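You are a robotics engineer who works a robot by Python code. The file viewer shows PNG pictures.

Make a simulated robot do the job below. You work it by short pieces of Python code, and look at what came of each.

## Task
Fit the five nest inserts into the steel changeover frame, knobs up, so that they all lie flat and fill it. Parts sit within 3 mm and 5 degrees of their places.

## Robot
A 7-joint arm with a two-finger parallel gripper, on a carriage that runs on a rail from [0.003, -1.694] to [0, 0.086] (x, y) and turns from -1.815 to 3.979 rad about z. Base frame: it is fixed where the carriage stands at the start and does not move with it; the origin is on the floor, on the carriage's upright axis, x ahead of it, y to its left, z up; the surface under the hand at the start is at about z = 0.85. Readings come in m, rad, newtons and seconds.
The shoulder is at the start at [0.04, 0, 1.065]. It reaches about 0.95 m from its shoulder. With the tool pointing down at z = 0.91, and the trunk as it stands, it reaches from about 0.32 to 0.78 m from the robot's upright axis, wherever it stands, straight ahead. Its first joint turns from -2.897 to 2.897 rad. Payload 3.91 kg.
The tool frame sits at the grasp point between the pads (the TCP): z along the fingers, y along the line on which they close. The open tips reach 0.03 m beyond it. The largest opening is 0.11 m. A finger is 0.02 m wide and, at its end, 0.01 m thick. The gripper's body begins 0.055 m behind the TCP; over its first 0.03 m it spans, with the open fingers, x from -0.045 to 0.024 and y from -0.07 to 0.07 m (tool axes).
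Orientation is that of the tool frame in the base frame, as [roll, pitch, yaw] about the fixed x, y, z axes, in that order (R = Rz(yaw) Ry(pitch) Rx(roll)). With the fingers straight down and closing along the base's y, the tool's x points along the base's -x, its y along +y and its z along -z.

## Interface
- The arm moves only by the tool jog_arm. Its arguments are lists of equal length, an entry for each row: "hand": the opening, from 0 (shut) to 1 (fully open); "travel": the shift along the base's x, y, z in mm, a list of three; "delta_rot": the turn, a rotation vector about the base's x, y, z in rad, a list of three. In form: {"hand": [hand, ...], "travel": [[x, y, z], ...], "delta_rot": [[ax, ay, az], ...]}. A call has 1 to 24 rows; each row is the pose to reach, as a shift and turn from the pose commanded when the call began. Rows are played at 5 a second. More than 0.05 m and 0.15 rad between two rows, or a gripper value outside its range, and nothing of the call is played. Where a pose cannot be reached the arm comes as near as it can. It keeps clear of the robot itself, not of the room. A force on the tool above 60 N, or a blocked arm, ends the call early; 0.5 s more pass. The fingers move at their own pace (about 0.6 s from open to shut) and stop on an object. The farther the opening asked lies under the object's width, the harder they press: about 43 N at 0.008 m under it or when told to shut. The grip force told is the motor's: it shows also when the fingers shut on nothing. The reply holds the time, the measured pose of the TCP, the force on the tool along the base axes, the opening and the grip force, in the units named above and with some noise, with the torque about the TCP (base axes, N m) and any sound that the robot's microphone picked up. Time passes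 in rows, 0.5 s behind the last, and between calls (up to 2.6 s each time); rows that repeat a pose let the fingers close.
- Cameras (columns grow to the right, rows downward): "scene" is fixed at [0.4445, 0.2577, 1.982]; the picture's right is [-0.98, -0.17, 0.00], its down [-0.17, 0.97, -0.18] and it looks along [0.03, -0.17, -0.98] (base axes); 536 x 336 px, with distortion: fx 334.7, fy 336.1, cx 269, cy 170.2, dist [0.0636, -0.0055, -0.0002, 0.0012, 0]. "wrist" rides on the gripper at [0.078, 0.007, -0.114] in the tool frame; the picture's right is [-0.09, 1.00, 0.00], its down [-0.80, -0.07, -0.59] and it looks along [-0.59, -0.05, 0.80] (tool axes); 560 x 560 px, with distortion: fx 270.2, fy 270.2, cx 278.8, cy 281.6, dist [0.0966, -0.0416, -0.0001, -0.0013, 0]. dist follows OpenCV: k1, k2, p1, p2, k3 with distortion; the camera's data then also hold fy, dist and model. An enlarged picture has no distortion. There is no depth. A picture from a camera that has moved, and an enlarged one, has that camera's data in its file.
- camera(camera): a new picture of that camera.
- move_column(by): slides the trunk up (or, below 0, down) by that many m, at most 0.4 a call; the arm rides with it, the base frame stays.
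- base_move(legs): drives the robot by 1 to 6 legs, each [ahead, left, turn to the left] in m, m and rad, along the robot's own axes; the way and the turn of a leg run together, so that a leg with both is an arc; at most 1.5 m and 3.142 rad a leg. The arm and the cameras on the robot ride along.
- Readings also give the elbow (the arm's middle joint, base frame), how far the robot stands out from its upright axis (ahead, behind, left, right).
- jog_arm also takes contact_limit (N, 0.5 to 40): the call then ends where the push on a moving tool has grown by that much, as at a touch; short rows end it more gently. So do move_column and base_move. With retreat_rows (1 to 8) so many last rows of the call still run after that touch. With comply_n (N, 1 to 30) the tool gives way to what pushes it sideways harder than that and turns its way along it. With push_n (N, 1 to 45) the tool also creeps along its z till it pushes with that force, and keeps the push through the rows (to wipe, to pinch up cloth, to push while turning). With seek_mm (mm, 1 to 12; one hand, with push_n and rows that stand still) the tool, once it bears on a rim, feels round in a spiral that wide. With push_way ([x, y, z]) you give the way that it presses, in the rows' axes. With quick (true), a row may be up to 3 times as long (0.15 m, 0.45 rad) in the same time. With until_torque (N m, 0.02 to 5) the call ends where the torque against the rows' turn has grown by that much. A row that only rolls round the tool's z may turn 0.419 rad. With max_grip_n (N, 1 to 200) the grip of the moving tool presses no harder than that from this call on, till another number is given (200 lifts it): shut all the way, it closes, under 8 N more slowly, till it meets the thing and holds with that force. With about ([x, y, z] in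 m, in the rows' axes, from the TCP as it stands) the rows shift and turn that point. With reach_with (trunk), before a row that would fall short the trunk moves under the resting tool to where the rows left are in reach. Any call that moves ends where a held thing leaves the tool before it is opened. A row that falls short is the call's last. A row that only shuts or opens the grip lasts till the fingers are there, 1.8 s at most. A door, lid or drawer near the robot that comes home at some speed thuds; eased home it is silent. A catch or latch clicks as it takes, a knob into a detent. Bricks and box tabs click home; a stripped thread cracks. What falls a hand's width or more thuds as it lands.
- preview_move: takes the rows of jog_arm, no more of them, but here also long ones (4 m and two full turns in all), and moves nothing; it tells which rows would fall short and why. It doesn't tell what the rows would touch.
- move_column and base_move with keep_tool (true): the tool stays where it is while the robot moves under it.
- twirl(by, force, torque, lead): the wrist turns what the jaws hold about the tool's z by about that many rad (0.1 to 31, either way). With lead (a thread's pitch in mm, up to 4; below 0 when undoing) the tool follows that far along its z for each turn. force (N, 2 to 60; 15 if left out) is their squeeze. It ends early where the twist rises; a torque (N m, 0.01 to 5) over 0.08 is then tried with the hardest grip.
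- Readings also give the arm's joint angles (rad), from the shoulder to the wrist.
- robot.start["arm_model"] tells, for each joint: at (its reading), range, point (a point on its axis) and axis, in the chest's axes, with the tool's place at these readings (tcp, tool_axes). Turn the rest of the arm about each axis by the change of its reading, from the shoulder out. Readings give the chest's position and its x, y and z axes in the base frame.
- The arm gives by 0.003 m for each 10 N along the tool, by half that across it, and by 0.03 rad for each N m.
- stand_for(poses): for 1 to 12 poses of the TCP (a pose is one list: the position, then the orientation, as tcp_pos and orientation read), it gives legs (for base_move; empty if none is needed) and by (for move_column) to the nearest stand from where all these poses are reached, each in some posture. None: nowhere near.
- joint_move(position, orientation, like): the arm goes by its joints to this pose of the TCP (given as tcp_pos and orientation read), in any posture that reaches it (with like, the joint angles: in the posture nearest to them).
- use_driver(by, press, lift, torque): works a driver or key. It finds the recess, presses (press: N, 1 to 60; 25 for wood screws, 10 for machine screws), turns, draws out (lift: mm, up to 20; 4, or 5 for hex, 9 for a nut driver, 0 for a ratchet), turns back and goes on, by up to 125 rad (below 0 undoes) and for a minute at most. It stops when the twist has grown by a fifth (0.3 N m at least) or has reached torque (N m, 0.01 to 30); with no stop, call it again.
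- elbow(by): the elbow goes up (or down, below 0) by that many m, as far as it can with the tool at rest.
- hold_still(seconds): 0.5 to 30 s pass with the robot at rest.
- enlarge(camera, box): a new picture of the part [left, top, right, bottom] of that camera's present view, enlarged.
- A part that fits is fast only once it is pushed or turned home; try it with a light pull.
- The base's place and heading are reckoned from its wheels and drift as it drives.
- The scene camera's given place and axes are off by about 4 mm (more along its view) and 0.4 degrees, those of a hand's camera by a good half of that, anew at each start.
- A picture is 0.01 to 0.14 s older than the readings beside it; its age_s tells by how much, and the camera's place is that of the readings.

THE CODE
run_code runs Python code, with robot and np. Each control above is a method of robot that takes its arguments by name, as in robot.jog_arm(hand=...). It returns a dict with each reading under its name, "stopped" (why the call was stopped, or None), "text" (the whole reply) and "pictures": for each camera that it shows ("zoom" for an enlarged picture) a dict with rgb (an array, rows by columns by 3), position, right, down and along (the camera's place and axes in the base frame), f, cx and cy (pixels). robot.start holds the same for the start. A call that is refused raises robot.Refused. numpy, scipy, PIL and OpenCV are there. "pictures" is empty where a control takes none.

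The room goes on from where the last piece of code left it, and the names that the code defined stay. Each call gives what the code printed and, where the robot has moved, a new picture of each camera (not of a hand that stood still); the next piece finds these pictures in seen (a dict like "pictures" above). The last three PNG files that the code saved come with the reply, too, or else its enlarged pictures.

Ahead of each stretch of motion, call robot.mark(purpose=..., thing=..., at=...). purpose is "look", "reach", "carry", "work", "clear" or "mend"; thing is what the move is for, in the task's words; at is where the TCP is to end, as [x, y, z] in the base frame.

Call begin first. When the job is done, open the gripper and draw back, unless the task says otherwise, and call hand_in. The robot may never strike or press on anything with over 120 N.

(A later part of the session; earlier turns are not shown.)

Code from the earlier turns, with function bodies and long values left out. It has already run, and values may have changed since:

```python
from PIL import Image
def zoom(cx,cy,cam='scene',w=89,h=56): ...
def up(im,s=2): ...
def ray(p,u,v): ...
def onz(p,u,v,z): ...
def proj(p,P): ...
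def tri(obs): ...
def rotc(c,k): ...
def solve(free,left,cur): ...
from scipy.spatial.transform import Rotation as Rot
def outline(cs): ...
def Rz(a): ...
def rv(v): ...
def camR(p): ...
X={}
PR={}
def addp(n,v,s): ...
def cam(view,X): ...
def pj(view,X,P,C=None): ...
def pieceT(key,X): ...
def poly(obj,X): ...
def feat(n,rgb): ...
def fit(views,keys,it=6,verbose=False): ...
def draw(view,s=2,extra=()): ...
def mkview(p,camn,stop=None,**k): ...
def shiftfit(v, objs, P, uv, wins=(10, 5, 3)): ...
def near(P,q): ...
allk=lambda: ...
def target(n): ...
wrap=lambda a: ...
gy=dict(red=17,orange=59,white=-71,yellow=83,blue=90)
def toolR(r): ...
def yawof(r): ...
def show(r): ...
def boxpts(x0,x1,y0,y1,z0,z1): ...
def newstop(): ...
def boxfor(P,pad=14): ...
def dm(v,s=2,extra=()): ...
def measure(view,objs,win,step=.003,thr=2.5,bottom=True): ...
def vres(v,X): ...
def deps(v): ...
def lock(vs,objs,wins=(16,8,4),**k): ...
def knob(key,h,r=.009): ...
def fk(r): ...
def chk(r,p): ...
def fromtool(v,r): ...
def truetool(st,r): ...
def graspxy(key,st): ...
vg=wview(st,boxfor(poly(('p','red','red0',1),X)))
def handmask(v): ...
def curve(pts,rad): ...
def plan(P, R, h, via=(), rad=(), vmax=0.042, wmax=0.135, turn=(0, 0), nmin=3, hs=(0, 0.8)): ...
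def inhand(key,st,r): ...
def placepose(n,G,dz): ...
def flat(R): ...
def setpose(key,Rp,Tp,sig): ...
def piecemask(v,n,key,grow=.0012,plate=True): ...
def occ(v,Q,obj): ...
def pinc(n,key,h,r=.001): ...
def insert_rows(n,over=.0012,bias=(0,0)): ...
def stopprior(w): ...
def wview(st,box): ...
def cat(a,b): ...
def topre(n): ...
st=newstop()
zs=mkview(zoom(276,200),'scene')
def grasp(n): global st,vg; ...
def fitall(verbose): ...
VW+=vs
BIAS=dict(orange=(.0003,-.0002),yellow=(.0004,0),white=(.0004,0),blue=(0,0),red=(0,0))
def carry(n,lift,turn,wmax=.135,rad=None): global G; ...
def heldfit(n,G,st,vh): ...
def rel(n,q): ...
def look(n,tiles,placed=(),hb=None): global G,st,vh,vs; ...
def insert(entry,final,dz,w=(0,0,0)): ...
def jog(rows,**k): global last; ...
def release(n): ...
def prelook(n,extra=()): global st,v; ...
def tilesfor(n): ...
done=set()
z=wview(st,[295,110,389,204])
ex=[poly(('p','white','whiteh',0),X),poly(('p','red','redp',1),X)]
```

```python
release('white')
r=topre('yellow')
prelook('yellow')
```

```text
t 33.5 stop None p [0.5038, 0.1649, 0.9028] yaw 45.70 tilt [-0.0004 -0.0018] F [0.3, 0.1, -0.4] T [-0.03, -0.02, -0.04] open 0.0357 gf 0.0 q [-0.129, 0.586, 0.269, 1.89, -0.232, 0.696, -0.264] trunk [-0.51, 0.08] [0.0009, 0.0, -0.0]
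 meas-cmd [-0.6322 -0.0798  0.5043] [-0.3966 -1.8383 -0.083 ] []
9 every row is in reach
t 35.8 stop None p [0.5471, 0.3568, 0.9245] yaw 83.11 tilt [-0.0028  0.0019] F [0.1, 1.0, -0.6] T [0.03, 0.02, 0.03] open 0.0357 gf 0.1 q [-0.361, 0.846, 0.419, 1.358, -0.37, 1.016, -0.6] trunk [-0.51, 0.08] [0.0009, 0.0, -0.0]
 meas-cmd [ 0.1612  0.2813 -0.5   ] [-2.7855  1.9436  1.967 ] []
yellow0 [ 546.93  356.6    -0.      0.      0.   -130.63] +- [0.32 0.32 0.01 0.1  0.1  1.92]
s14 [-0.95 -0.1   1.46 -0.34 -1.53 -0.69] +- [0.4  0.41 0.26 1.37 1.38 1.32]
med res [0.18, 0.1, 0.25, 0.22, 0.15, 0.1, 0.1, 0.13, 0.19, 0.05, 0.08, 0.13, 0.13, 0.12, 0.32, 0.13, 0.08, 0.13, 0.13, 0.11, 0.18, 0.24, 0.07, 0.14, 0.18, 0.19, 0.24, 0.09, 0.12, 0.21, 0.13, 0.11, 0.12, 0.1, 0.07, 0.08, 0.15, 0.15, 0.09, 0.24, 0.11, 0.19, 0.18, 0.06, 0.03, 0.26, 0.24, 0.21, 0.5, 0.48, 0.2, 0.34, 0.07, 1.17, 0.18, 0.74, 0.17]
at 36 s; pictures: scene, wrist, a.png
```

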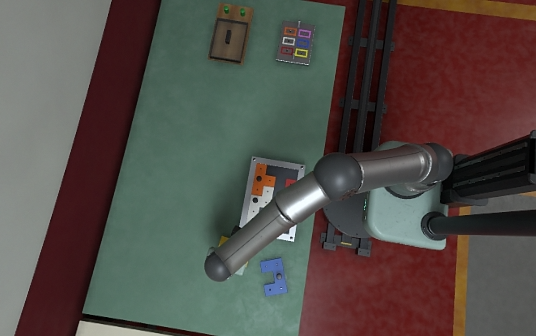

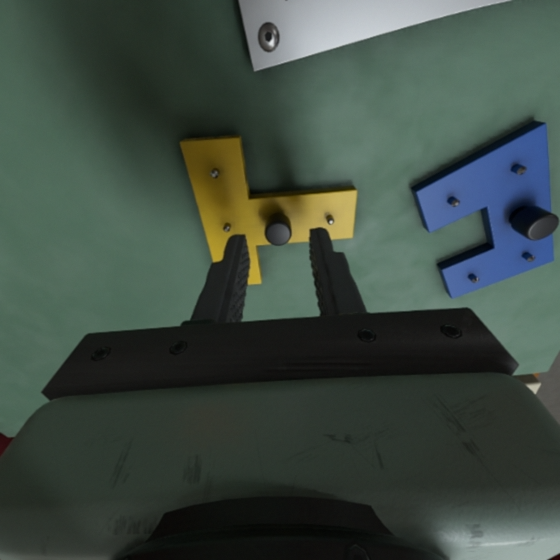

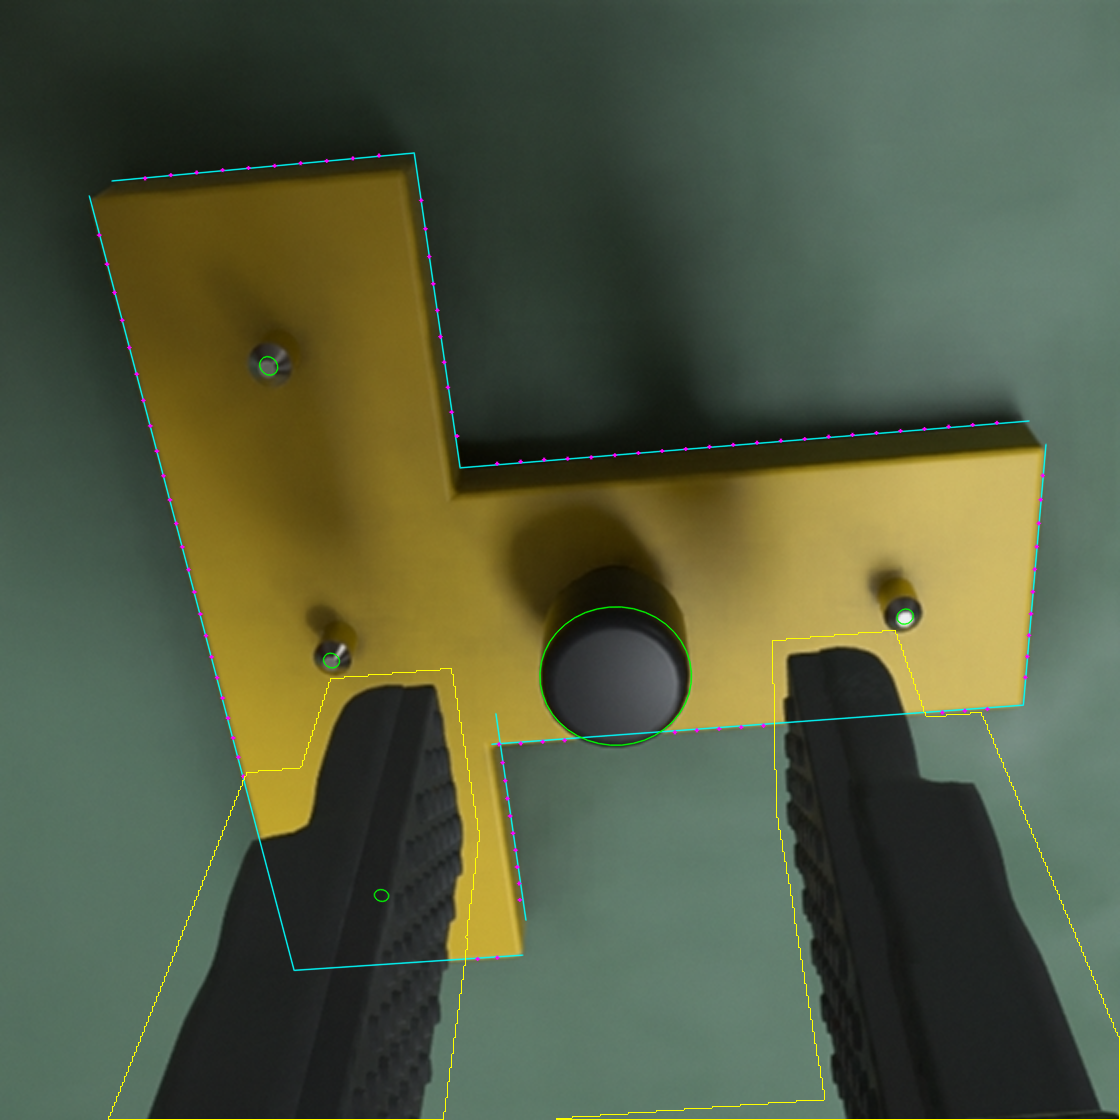

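```python
for w in VW:
    if w['stop'] in('s12','s13'):w['w']=.4
grasp('yellow')
fitall(['yellow0','yellowg',st,'fd','g','t','c','frame','zt'])
Image.fromarray(dm(vg,2,[knob('yellowg',.018)]+pinc('yellow','yellowg',.007))).save('a.png')
```

```text
d [  0.5676   0.0122 -32.0264]
t 37.3 stop None p [0.5482, 0.3562, 0.8936] yaw 83.00 tilt [-0.0021 -0.0003] F [-0.4, 0.5, 0.2] T [-0.04, -0.01, -0.01] open 0.0167 gf 43.2 q [-0.37, 0.892, 0.403, 1.363, -0.384, 0.963, -0.592] trunk [-0.51, 0.08] [0.0009, 0.0, -0.0]
 meas-cmd [ 0.2612 -0.3187  0.6   ] [-2.0573 -0.3445 -0.03  ] []
zt [850.14] +- [0.83]
t [10.21] +- [0.23]
c [35.91] +- [0.04]
g [0.5] +- [0.03]
frame [449.15 146.88   1.45] +- [0.22 0.21 1.02]
fd [ 0.57  0.61 19.57 17.19 19.44] +- [0.04 0.06 0.02 0.02 0.29]
yellow0 [ 546.91  356.62   -0.      0.      0.   -130.74] +- [0.32 0.32 0.01 0.1  0.1  1.92]
s15 [-0.65  1.35  0.42 -0.13 -0.83  0.3 ] +- [0.58 0.58 0.25 1.44 1.45 1.5 ]
yellowg [ 547.67  356.68   -0.01   -0.47    0.62 -129.61] +- [0.64 0.65 0.1  1.93 1.9  2.28]
med res [0.15, 0.11, 0.24, 0.22, 0.2, 0.11, 0.1, 0.12, 0.2, 0.05, 0.1, 0.12, 0.13, 0.15, 0.27, 0.13, 0.09, 0.14, 0.13, 0.1, 0.15, 0.21, 0.08, 0.14, 0.2, 0.17, 0.24, 0.1, 0.11, 0.18, 0.15, 0.1, 0.11, 0.1, 0.08, 0.09, 0.13, 0.17, 0.09, 0.2, 0.09, 0.16, 0.22, 0.06, 0.03, 0.14, 0.09, 0.1, 0.35, 0.13, 0.12, 0.23, 0.05, 0.48, 0.1, 0.31, 0.19, 0.14]
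at 37 s; pictures: scene, wrist, a.png
```

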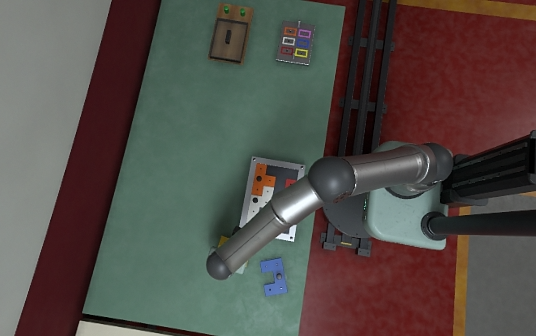

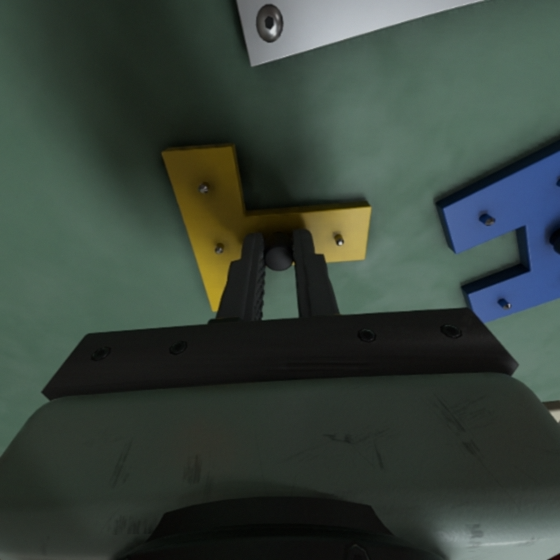

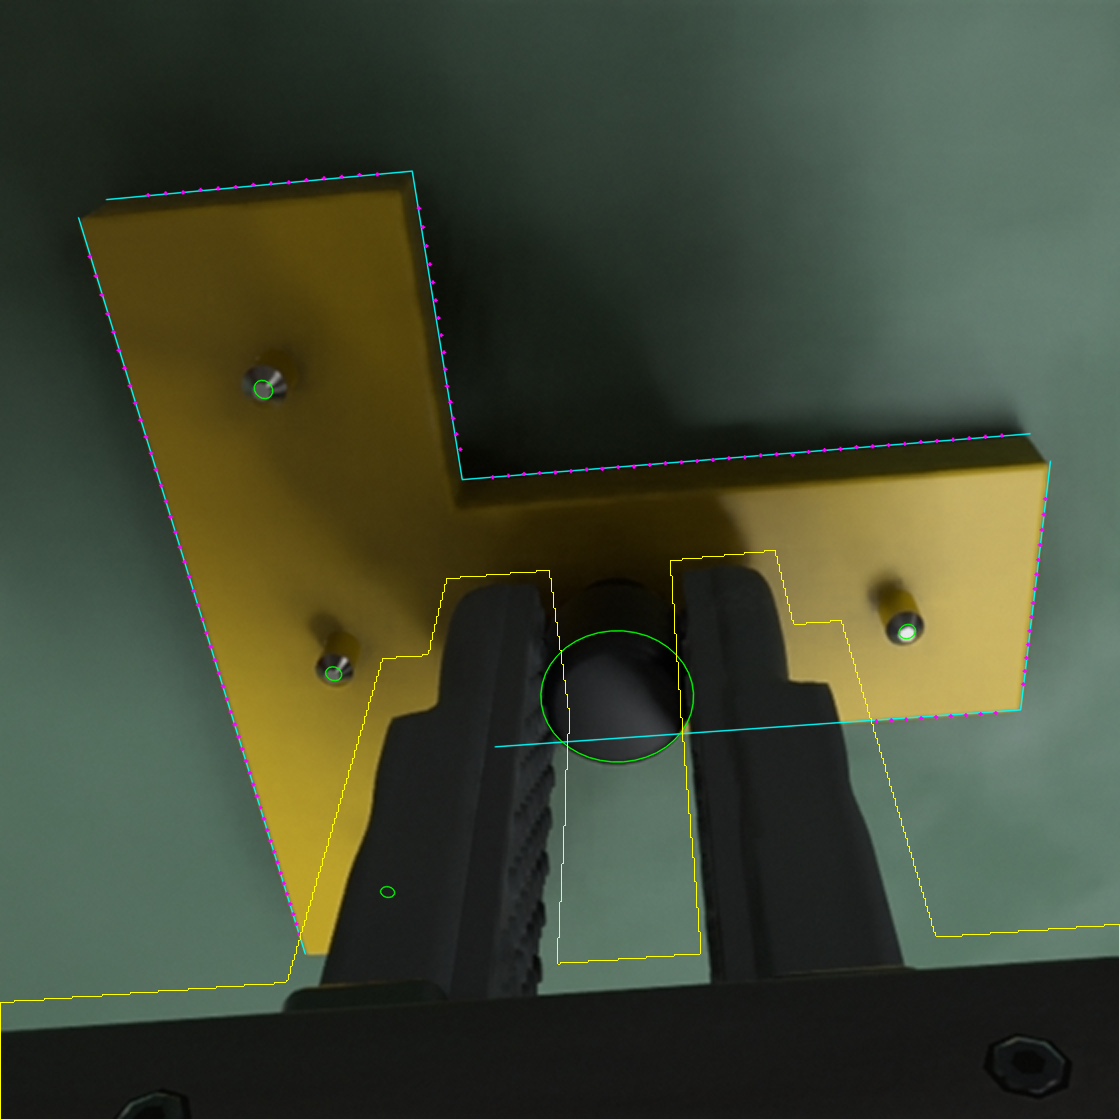

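```python
BIAS['yellow']=(.0007,-.0002)
r=carry('yellow',.057,(.012,.014),rad=[(.025,.035),(.04,.016)])
look('yellow',tilesfor('yellow'),['red','orange','white'])
```

```text
[ 0.0008 -0.0001  0.0439] [0.4327 0.0929 0.92  ]
16 every row is in reach
t 40.9 stop None p [0.4331, 0.0938, 0.9199] yaw 0.38 tilt [ 0.0016 -0.001 ] F [0.2, -0.3, -0.7] T [0.04, -0.02, 0.02] open 0.0167 gf 43.0 q [-0.157, 0.375, 0.086, 2.183, -0.054, 0.585, 0.276] trunk [-0.51, 0.08] [0.0009, 0.0, -0.0]
 meas-cmd [ 0.3671  0.9255 -0.1398] [ 1.6005 -0.9874 -2.558 ] []
stop [ 0.0636 -0.9631 -0.3956  0.7729  1.0557 -0.7076] res [0.1, 0.08, 0.17, 0.06] fd [ 0.5369  0.5736 19.5724 17.1906 19.5173] g [0.5042] frame [449.0992 146.8816   1.444 ]
pred [ 1.06 -0.09 25.36  4.37 -1.38 -3.35]
meas [ 1.15 -0.11 25.24  4.46 -1.29 -2.25]
true-cmd [ 0.306  -0.0048 -0.6227]
red [ 0.41 -0.21 10.    0.   -0.    1.63]
orange [ 0.83 -0.76 10.01 -0.   -0.   -0.07]
white [ 0.18  0.14  9.97  0.   -0.    2.12]
at 41 s; pictures: scene, wrist, a.png
```

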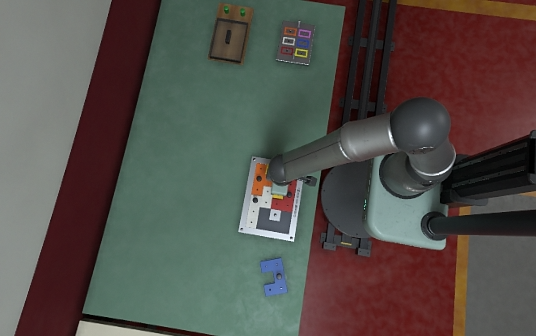

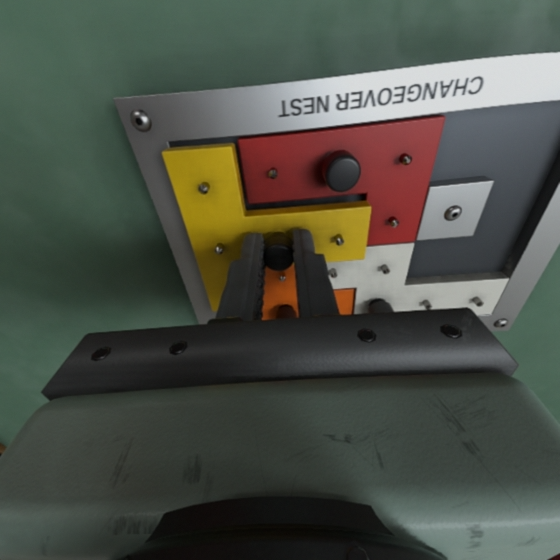

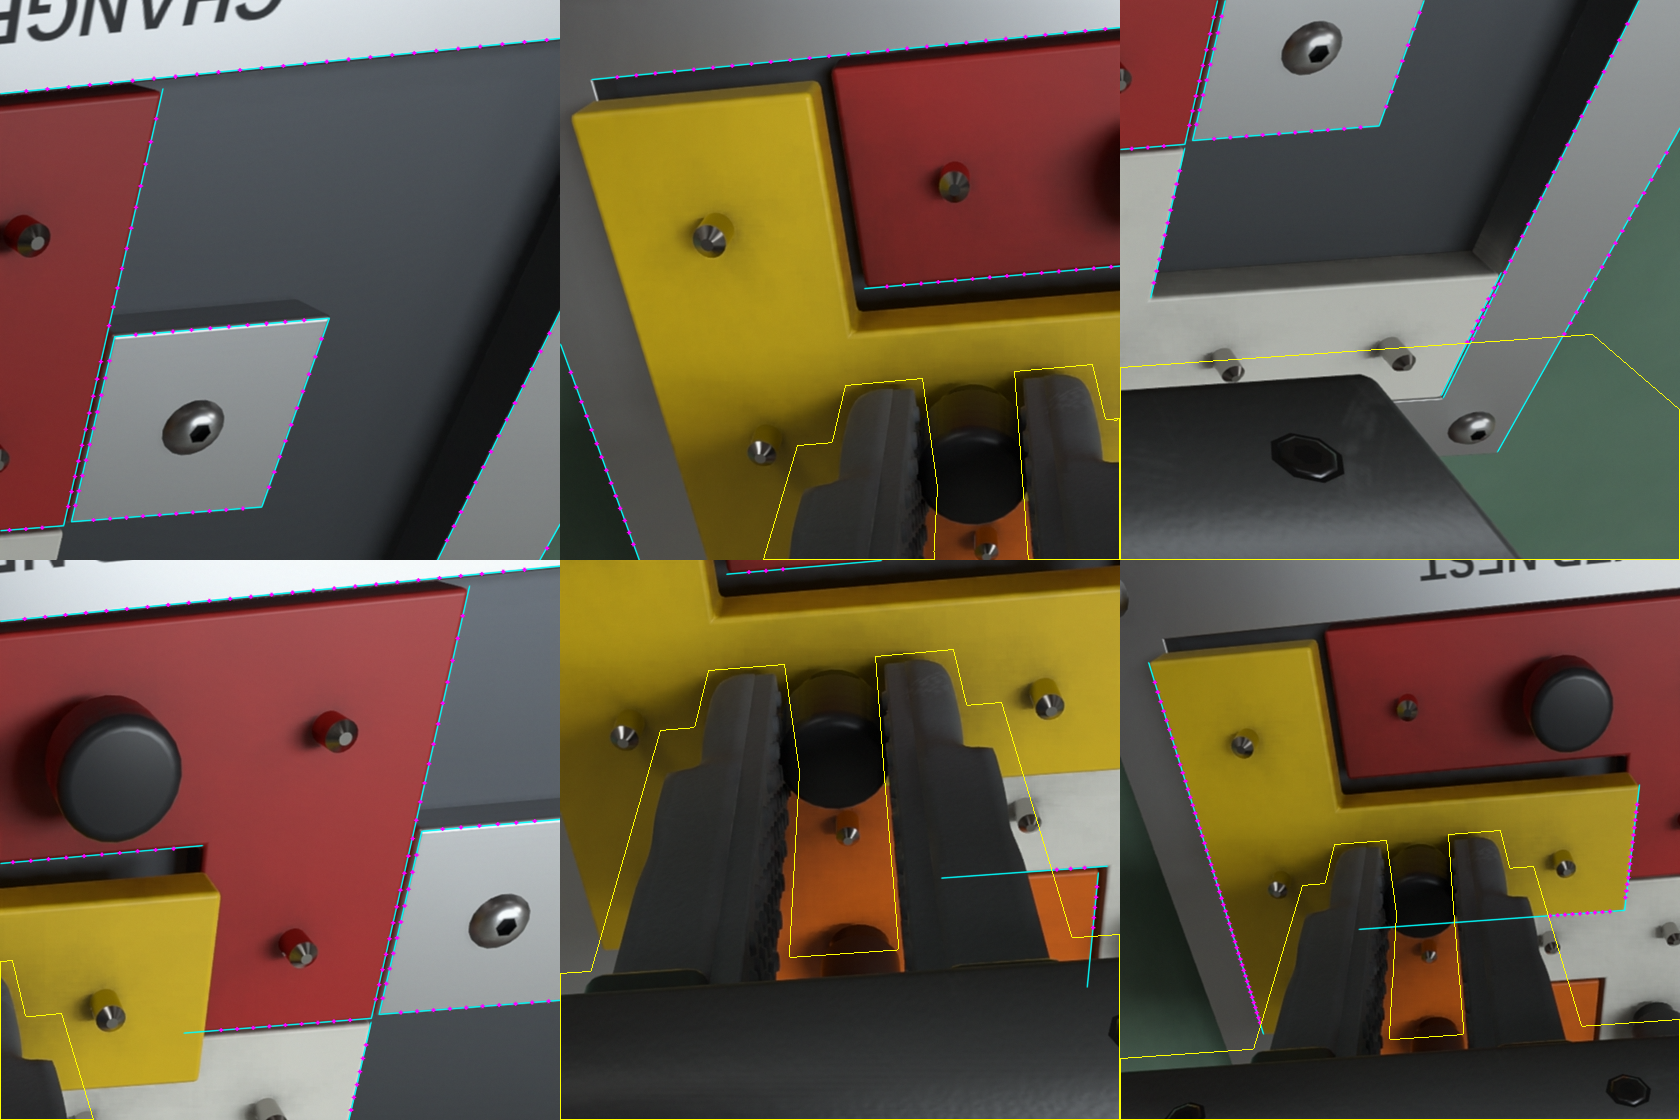

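```python
zs2=mkview(zoom(266,196),'scene')
PV=[zs,zs2]
for w in VW:
    if w['stop'] in('s8','s9','s12','s13',st) and 'pm' in w: PV.append(dict(w,w=1))
def who(w):
    if w is zs or w['stop'] in('s8','s9'):return['red']
    if w['stop'] in('s12','s13'):return['red','orange']
    return['red','orange','white']
for m in('red','orange','white'):PR[m+'p']=(np.r_[X[m+'p'][:2],.0096,0,0,X[m+'p'][5]],np.array([.002,.002,5e-4,1e-4,1e-4,.02]))
for win in(4,3):
    for w in PV:measure(w,[(m,m+'p') for m in who(w)],win if w['cam']=='wrist' else 2,bottom=False)
    fit(PV,['redp','orangep','whitep'])
for m in('red','orange','white'):print(m,rel(m,X[m+'p']))
allp=lambda ms:sum([pinc(m,m+'p',.007)+[knob(m+'p',.018)] for m in ms],[])
Image.fromarray(draw(zs2,3,allp(['red','orange','white'])+[poly(('p','yellow','yellowh',1),X)])).save('a.png')
z=wview(st,[310,200,404,294]);z2=wview(st,[192,160,292,285])
ex=allp(['red','orange','white'])+pinc('yellow','yellowh',.007)
Image.fromarray(np.hstack([draw(z2,2,ex),draw(z,2,ex)])).save('b.png')
```

```text
red [ 0.69 -0.05  9.68  0.03 -0.02 -0.36]
orange [ 0.76 -0.58  9.41  0.01  0.    0.12]
white [ 0.31  0.37  9.69  0.   -0.    3.69]
at 41 s; pictures: a.png
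```

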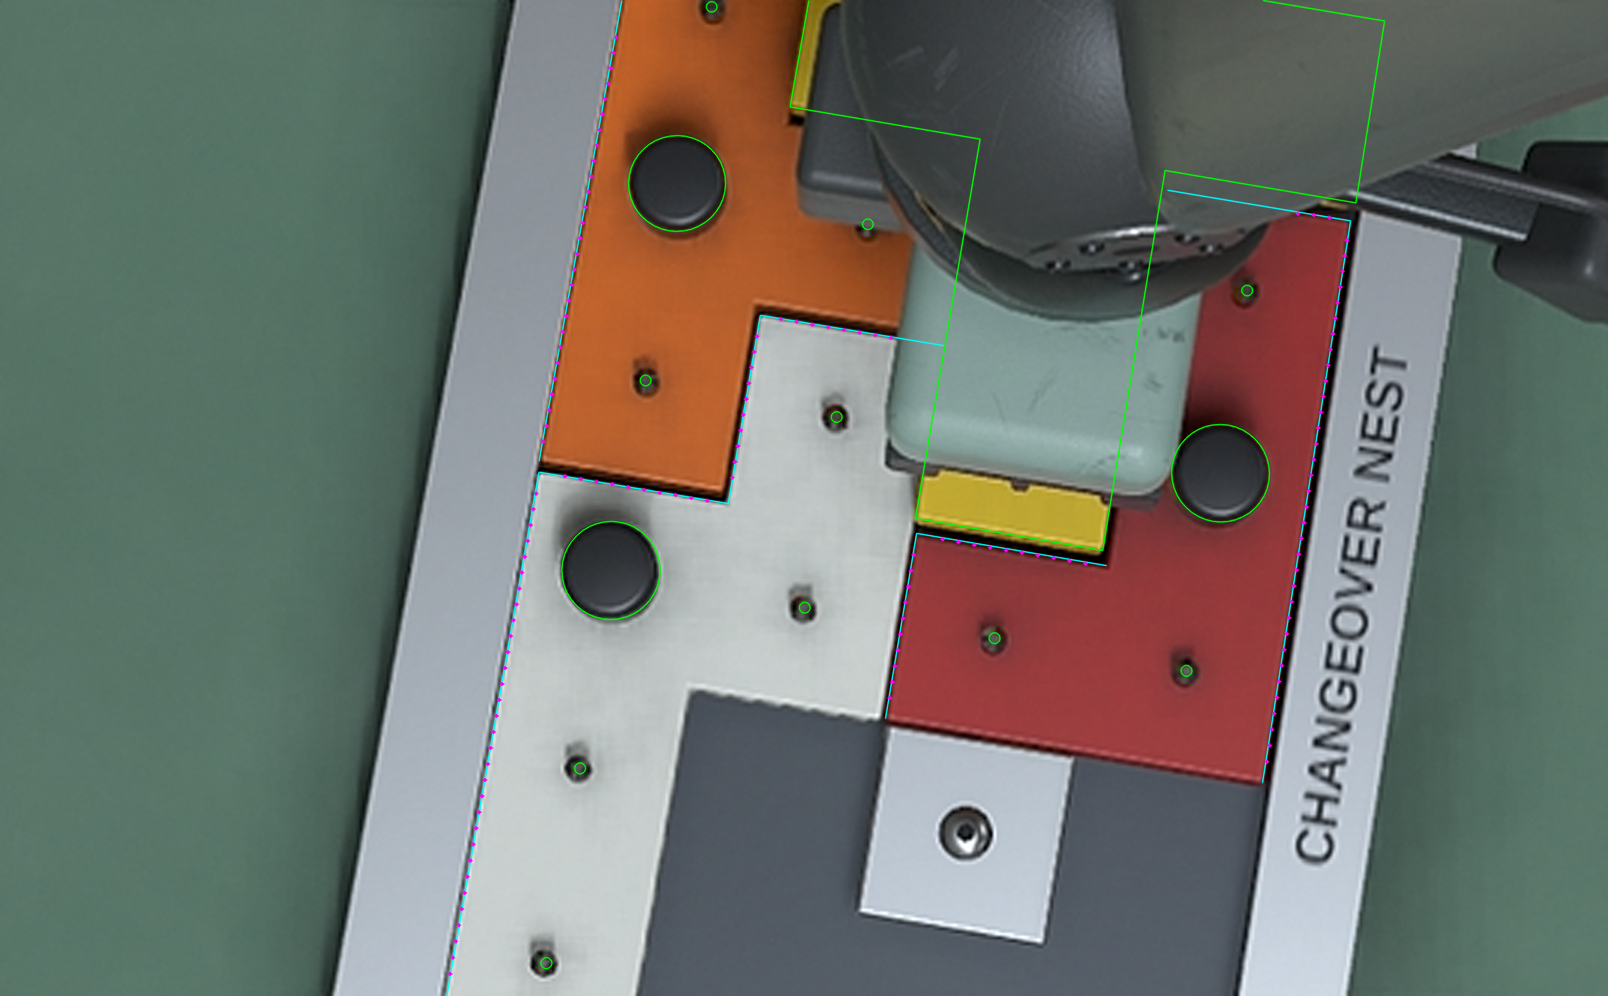

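```python
keep={m:X[m+'p'].copy() for m in('red','orange','white')}
r=insert((-.45,-.05),(-.45,-.05),-16.2)
look('yellow',tilesfor('yellow'),['red','orange','white'])
```

```text
t 42.1 stop None p [0.4327, 0.0934, 0.9043] yaw 0.38 tilt [ 0.0016 -0.001 ] F [-0.8, 0.4, -0.2] T [0.02, 0.0, 0.03] open 0.0167 gf 43.2 q [-0.161, 0.408, 0.08, 2.194, -0.061, 0.541, 0.279] trunk [-0.51, 0.08] [0.0009, 0.0, -0.0]
 meas-cmd [0.4171 0.5755 0.4602] [ 1.6005 -0.9874 -2.558 ] []
stop [-0.8696 -0.7356 -0.0643  0.6184  1.1485  0.2692] res [0.11, 0.06, 0.04, 0.14] fd [ 0.5175  0.5476 19.5738 17.1915 19.5691] g [0.5087] frame [449.0999 146.8794   1.419 ]
pred [-0.29 -0.2  10.07  4.19 -1.27 -2.4 ]
meas [-0.3  -0.3  10.25  4.01 -1.31 -3.18]
true-cmd [-0.5817 -0.0686  0.3023]
red [ 0.25 -0.22 10.01 -0.    0.   -1.14]
orange [ 0.76 -0.57 10.07  0.    0.    0.15]
white [ 0.11  0.13 10.02  0.   -0.    2.41]
at 42 s; pictures: scene, wrist, a.png
```

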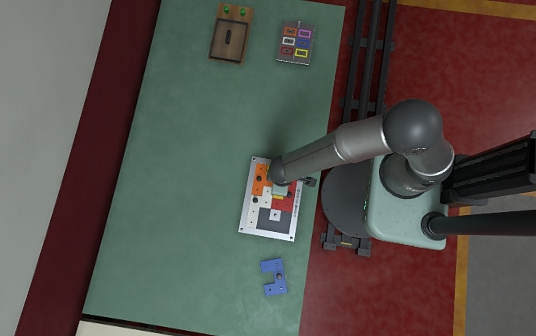

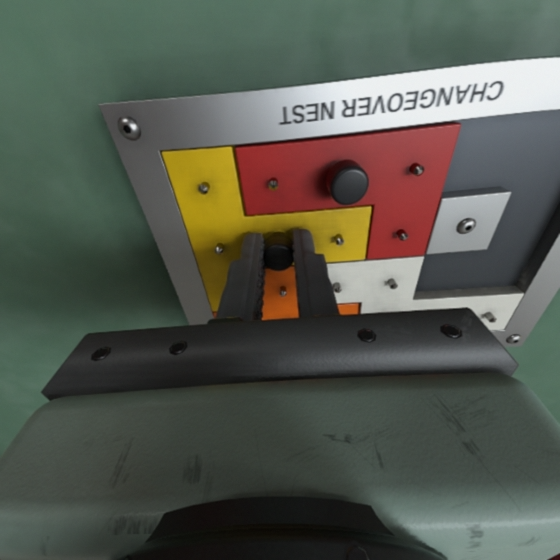

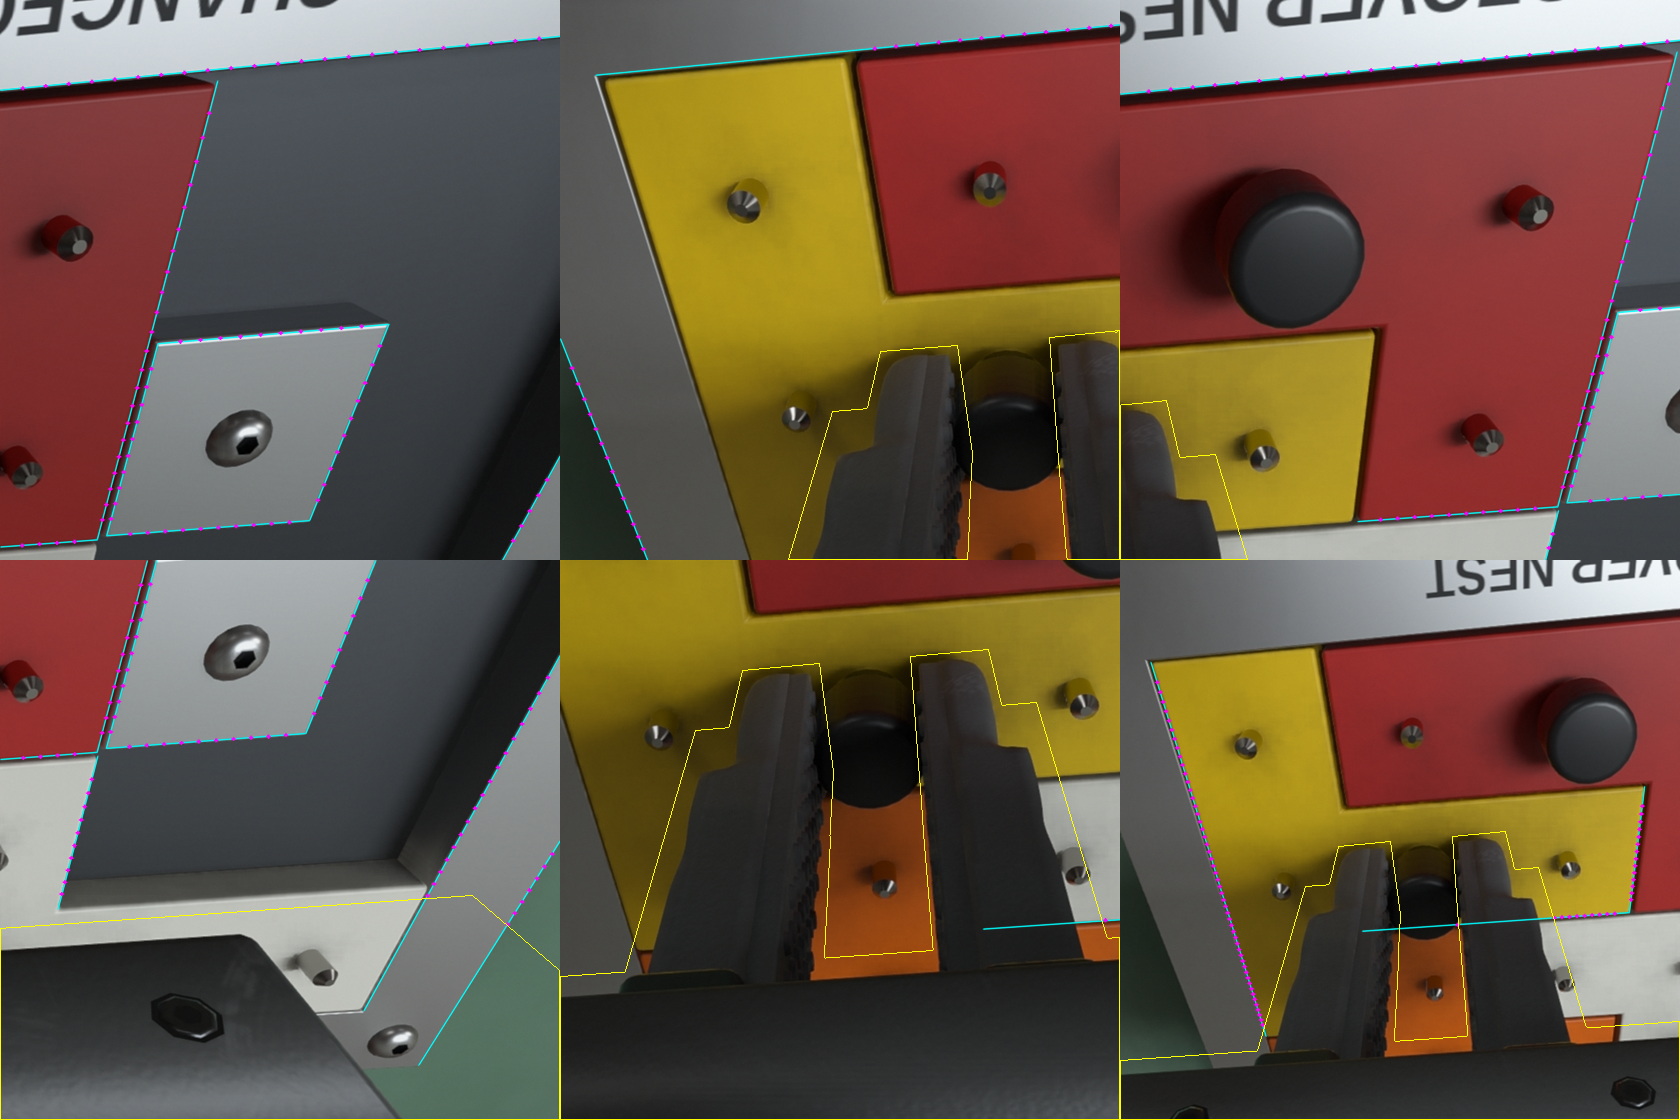

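```python
release('yellow')
gy['blue']=65
r=topre('blue')
prelook('blue')
```

```text
t 42.7 stop None p [0.4327, 0.0934, 0.9043] yaw 0.38 tilt [ 0.0016 -0.001 ] F [-0.1, -0.4, 0.1] T [0.0, -0.01, -0.01] open 0.0355 gf 0.0 q [-0.161, 0.408, 0.08, 2.194, -0.061, 0.541, 0.279] trunk [-0.51, 0.08] [0.0009, 0.0, -0.0]
 meas-cmd [0.4171 0.5755 0.4602] [ 1.6005 -0.9874 -2.558 ] []
13 every row is in reach
t 45.7 stop None p [0.3881, 0.3903, 0.9259] yaw 65.18 tilt [-0.003   0.0007] F [-0.7, -0.2, 0.1] T [-0.02, 0.0, -0.01] open 0.0355 gf 0.0 q [-0.555, 0.62, 0.382, 1.777, -0.307, 0.808, -0.052] trunk [-0.51, 0.08] [0.0009, 0.0, -0.0]
 meas-cmd [1.5585 1.8675 0.9   ] [-2.9705  0.7261  3.1295] []
blue0 [386.63 388.47   0.     0.     0.   345.02] +- [0.32 0.32 0.01 0.1  0.1  1.86]
s18 [-2.08 -1.05 -0.21 -0.88  0.35  1.1 ] +- [0.39 0.39 0.28 1.29 1.34 1.32]
med res [0.12, 0.1, 0.2, 0.21, 0.17, 0.1, 0.09, 0.11, 0.2, 0.04, 0.1, 0.14, 0.13, 0.12, 0.24, 0.17, 0.06, 0.14, 0.13, 0.13, 0.14, 0.22, 0.08, 0.12, 0.18, 0.16, 0.27, 0.11, 0.11, 0.19, 0.13, 0.11, 0.12, 0.11, 0.09, 0.09, 0.12, 0.2, 0.1, 0.22, 0.1, 0.16, 0.24, 0.06, 0.03, 0.17, 0.11, 0.12, 0.32, 0.13, 0.13, 0.25, 0.05, 0.46, 0.1, 0.33, 0.16, 0.11, 0.1, 0.07, 0.17, 0.06, 0.11, 0.06, 0.04, 0.14, 0.12]
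at 46 s; pictures: scene, wrist, a.png
```

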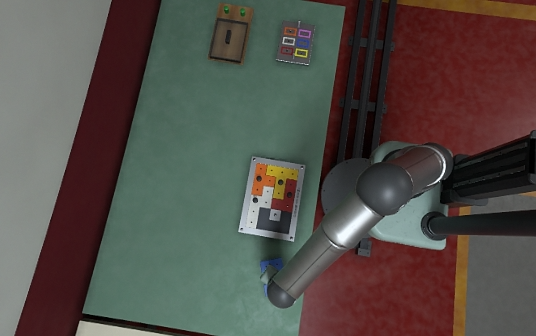

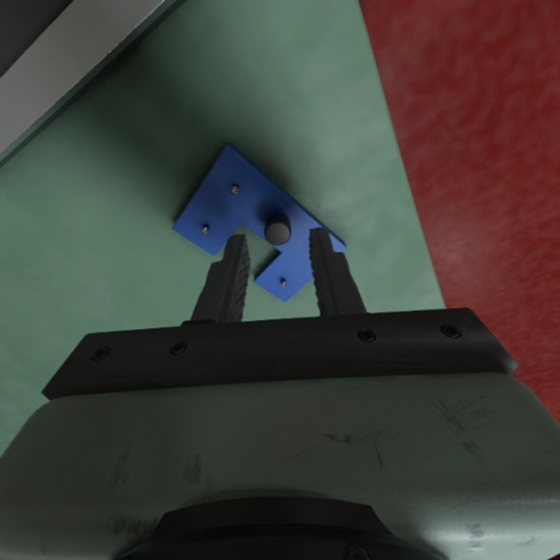

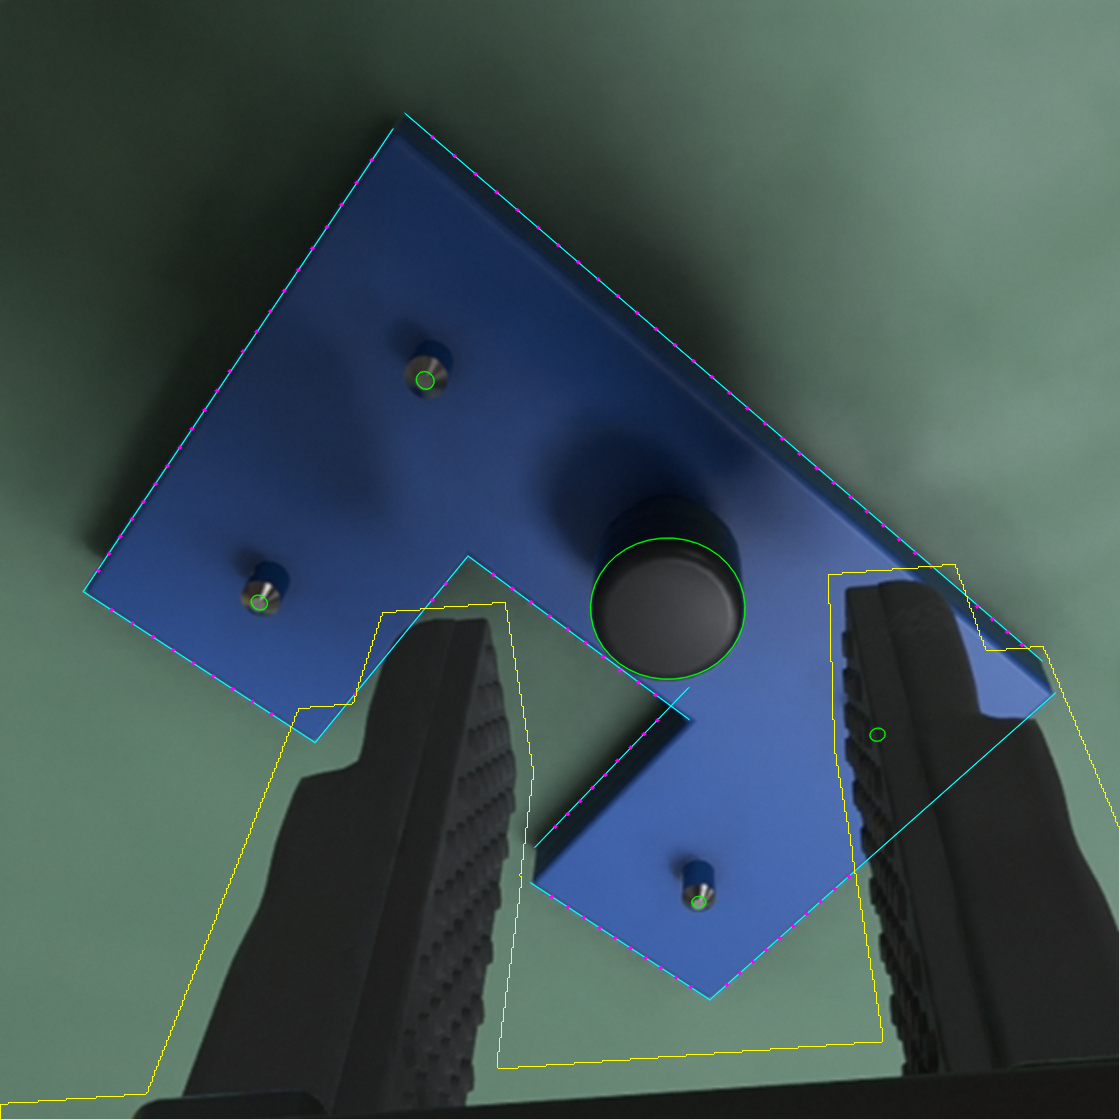

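```python
grasp('blue')
fitall(['blue0','blueg',st])
Image.fromarray(dm(vg,2,[knob('blueg',.018)]+pinc('blue','blueg',.007))).save('a.png')
four=['red','orange','white','yellow']
def scenecheck(ms):
    zz=[mkview(zoom(274,182),'scene'),mkview(zoom(270,215),'scene')]
    for m in ms:PR[m+'p']=(np.r_[X[m+'p'][:2],.0097,0,0,X[m+'p'][5]],np.array([.002,.002,1e-5,1e-4,1e-4,.02]))
    for win in(2,2):
        for w in zz:measure(w,[(m,m+'p') for m in ms],win,bottom=False)
        fit(zz,[m+'p' for m in ms])
    for m in ms:print(m,rel(m,X[m+'p']))
    return zz
zz=scenecheck(four)
Image.fromarray(np.vstack([draw(dict(w,m=[]),2,allp(four)) for w in zz])).save('b.png')
```

```text
d [  0.7476  -0.6411 -31.8015]
t 47.2 stop None p [0.387, 0.3878, 0.8943] yaw 65.06 tilt [-0.003   0.0007] F [-0.3, 0.0, 0.4] T [0.07, 0.07, -0.01] open 0.0169 gf 43.2 q [-0.571, 0.67, 0.358, 1.791, -0.33, 0.742, -0.033] trunk [-0.51, 0.08] [0.0009, 0.0, -0.0]
 meas-cmd [-0.5415  0.3675  1.3   ] [-2.9698  0.7291  1.1295] []
blue0 [386.64 388.47   0.     0.     0.   344.99] +- [0.32 0.32 0.01 0.1  0.1  1.86]
s19 [-0.84  0.13 -0.46 -0.45  0.04  0.64] +- [0.58 0.58 0.27 1.42 1.39 1.5 ]
blueg [386.64 388.33   0.     0.63   0.79 345.4 ] +- [0.64 0.64 0.1  1.91 1.78 2.39]
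med res [0.12, 0.1, 0.19, 0.22, 0.17, 0.11, 0.09, 0.1, 0.2, 0.04, 0.1, 0.13, 0.13, 0.13, 0.25, 0.17, 0.06, 0.13, 0.13, 0.12, 0.14, 0.22, 0.08, 0.12, 0.18, 0.16, 0.27, 0.11, 0.11, 0.2, 0.12, 0.11, 0.12, 0.1, 0.09, 0.09, 0.12, 0.21, 0.1, 0.22, 0.1, 0.15, 0.25, 0.07, 0.03, 0.17, 0.11, 0.11, 0.32, 0.13, 0.13, 0.25, 0.05, 0.46, 0.1, 0.32, 0.15, 0.1, 0.1, 0.07, 0.16, 0.06, 0.11, 0.06, 0.04, 0.14, 0.11, 0.13]
red [ 0.53  0.08  9.7  -0.    0.   -0.18]
orange [ 0.57 -0.49  9.7  -0.   -0.   -0.7 ]
white [0.26 0.4  9.7  0.   0.   2.88]
yellow [-0.1  -0.41  9.7  -0.    0.   -2.71]
at 47 s; pictures: scene, wrist, a.png, b.png
```

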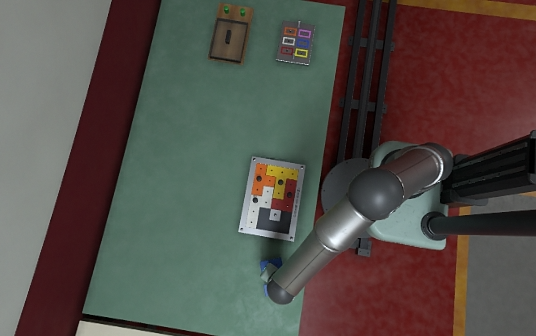

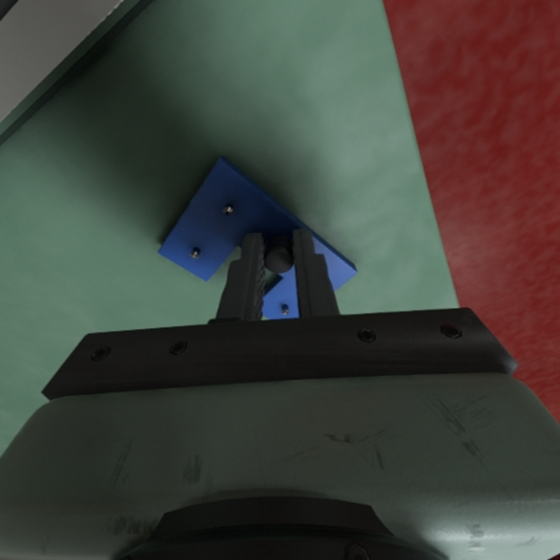

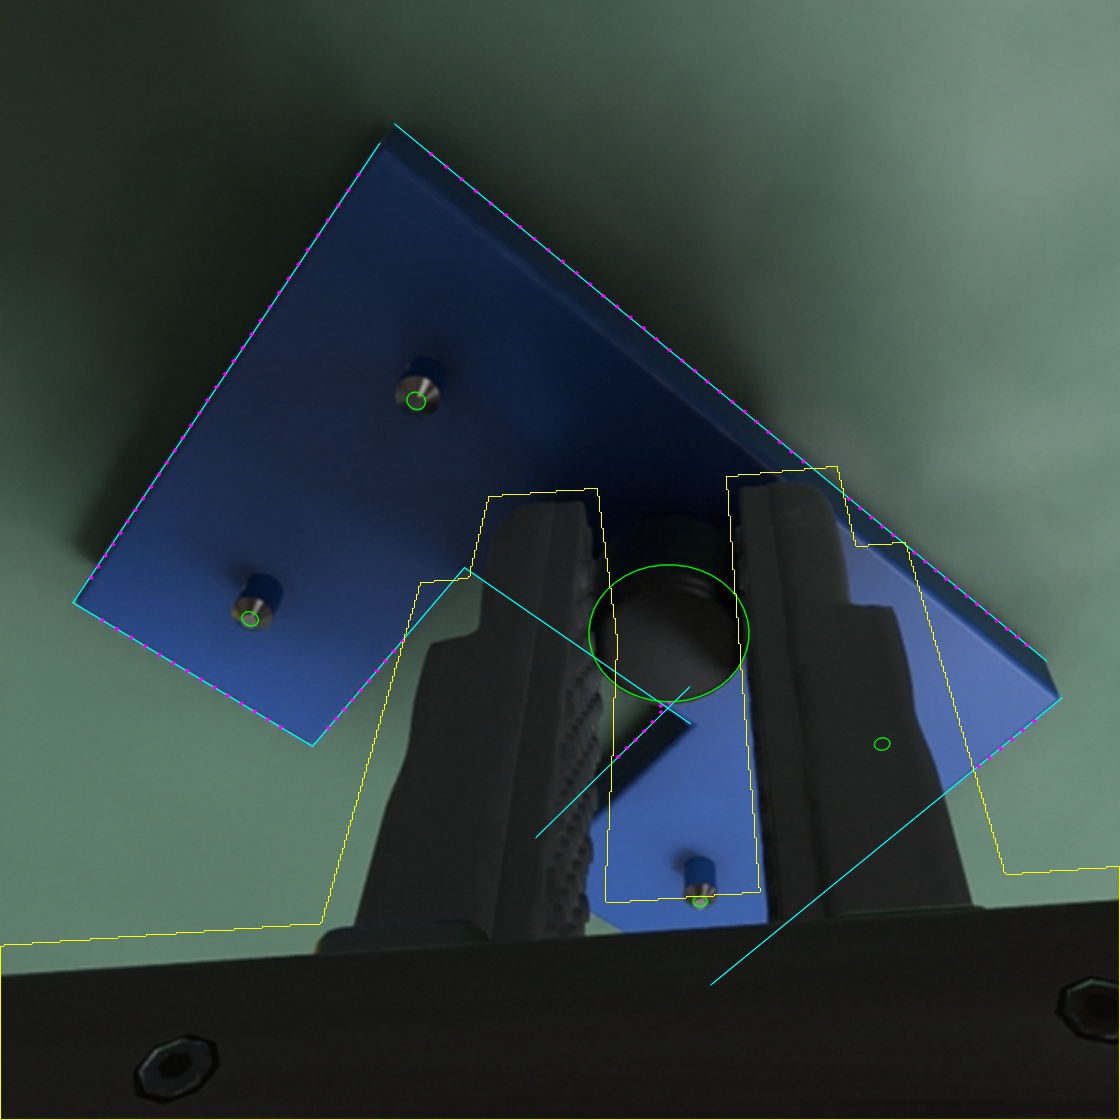

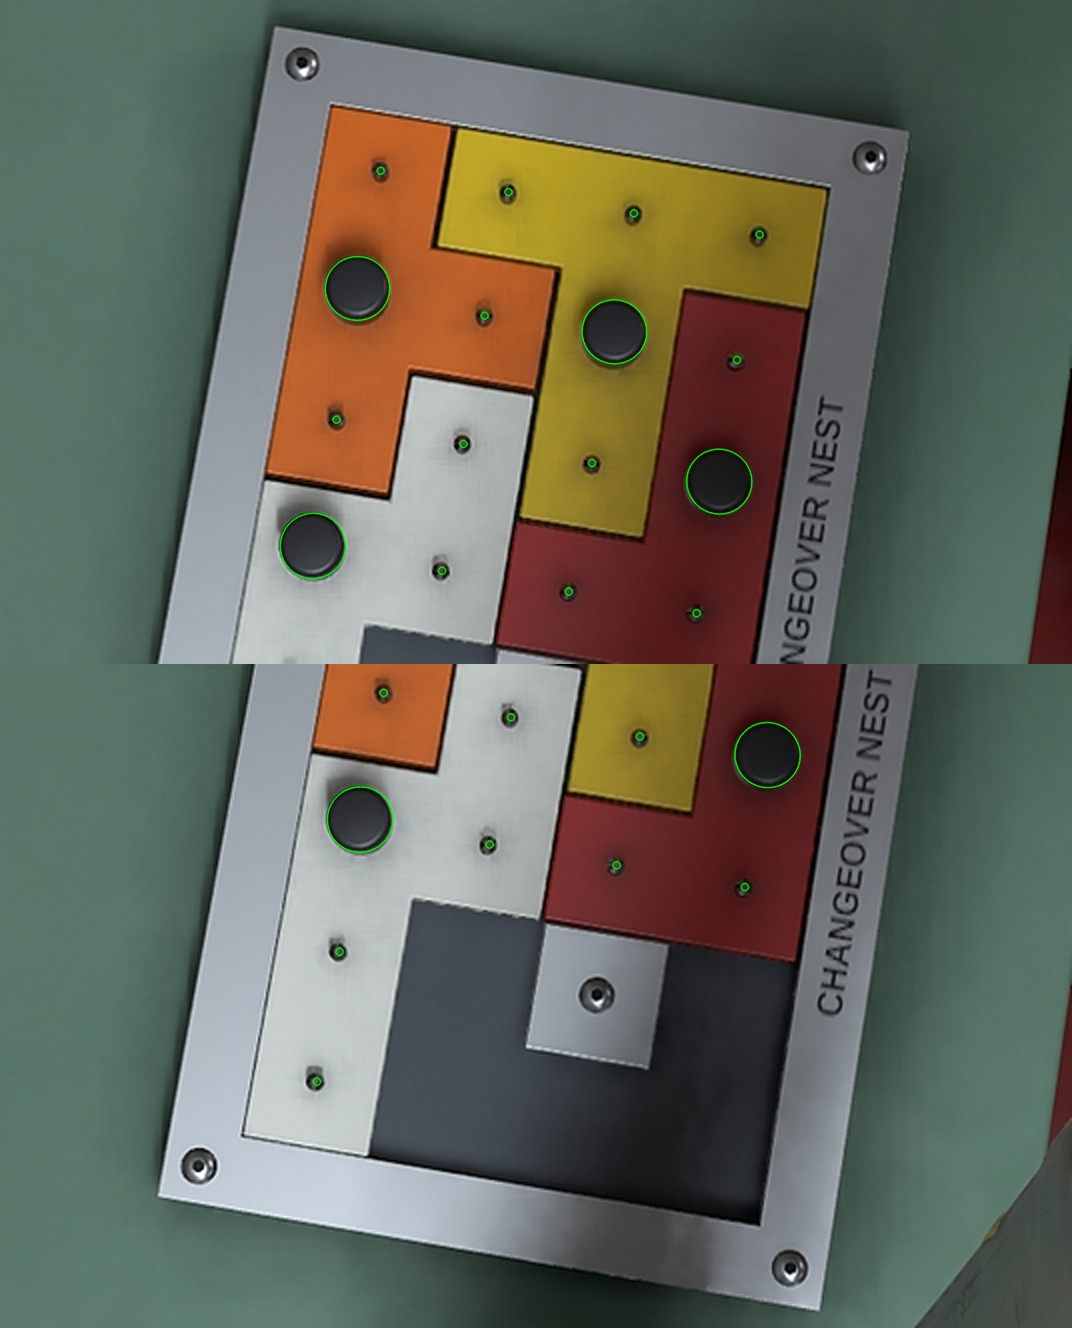

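```python
BIAS['blue']=(0.0,.00025)
r=carry('blue',.047,(.005,.006),rad=[(.02,.035),(.04,.015)])
look('blue',tilesfor('blue'),four)
```

```text
[-0.0008 -0.0003  0.0434] [0.4307 0.2377 0.9198]
19 every row is in reach
t 51.5 stop None p [0.4304, 0.2379, 0.9214] yaw -44.55 tilt [-0.0033  0.0004] F [0.5, 0.0, -0.8] T [-0.02, 0.0, -0.02] open 0.0169 gf 42.6 q [-0.623, 0.475, -0.091, 2.004, 0.061, 0.668, 1.272] trunk [-0.51, 0.08] [0.0009, 0.0, -0.0]
 meas-cmd [-0.2917  0.2008  1.5962] [-3.2504  0.3957  1.2231] []
stop [ 0.4214  0.1729 -0.8903  0.4583 -0.5827 -2.0641] res [0.12, 0.21, 0.24] fd [ 0.5189  0.5532 19.5798 17.1906 19.3514] g [0.4967] frame [449.0812 146.8953   1.2708]
pred [ 0.13  0.5  26.68 -4.05 -4.06 -0.98]
meas [-0.03  0.55 26.65 -4.18 -3.78 -0.11]
true-cmd [0.0719 0.3215 0.7078]
red [ 0.53  0.65  9.71 -0.    0.   -0.4 ]
orange [ 0.6  -0.49  9.85  0.    0.   -0.82]
white [ 0.44  0.4   9.87  0.   -0.    1.26]
yellow [-0.07 -0.41  9.85  0.    0.   -2.83]
at 51 s; pictures: scene, wrist, a.png
```

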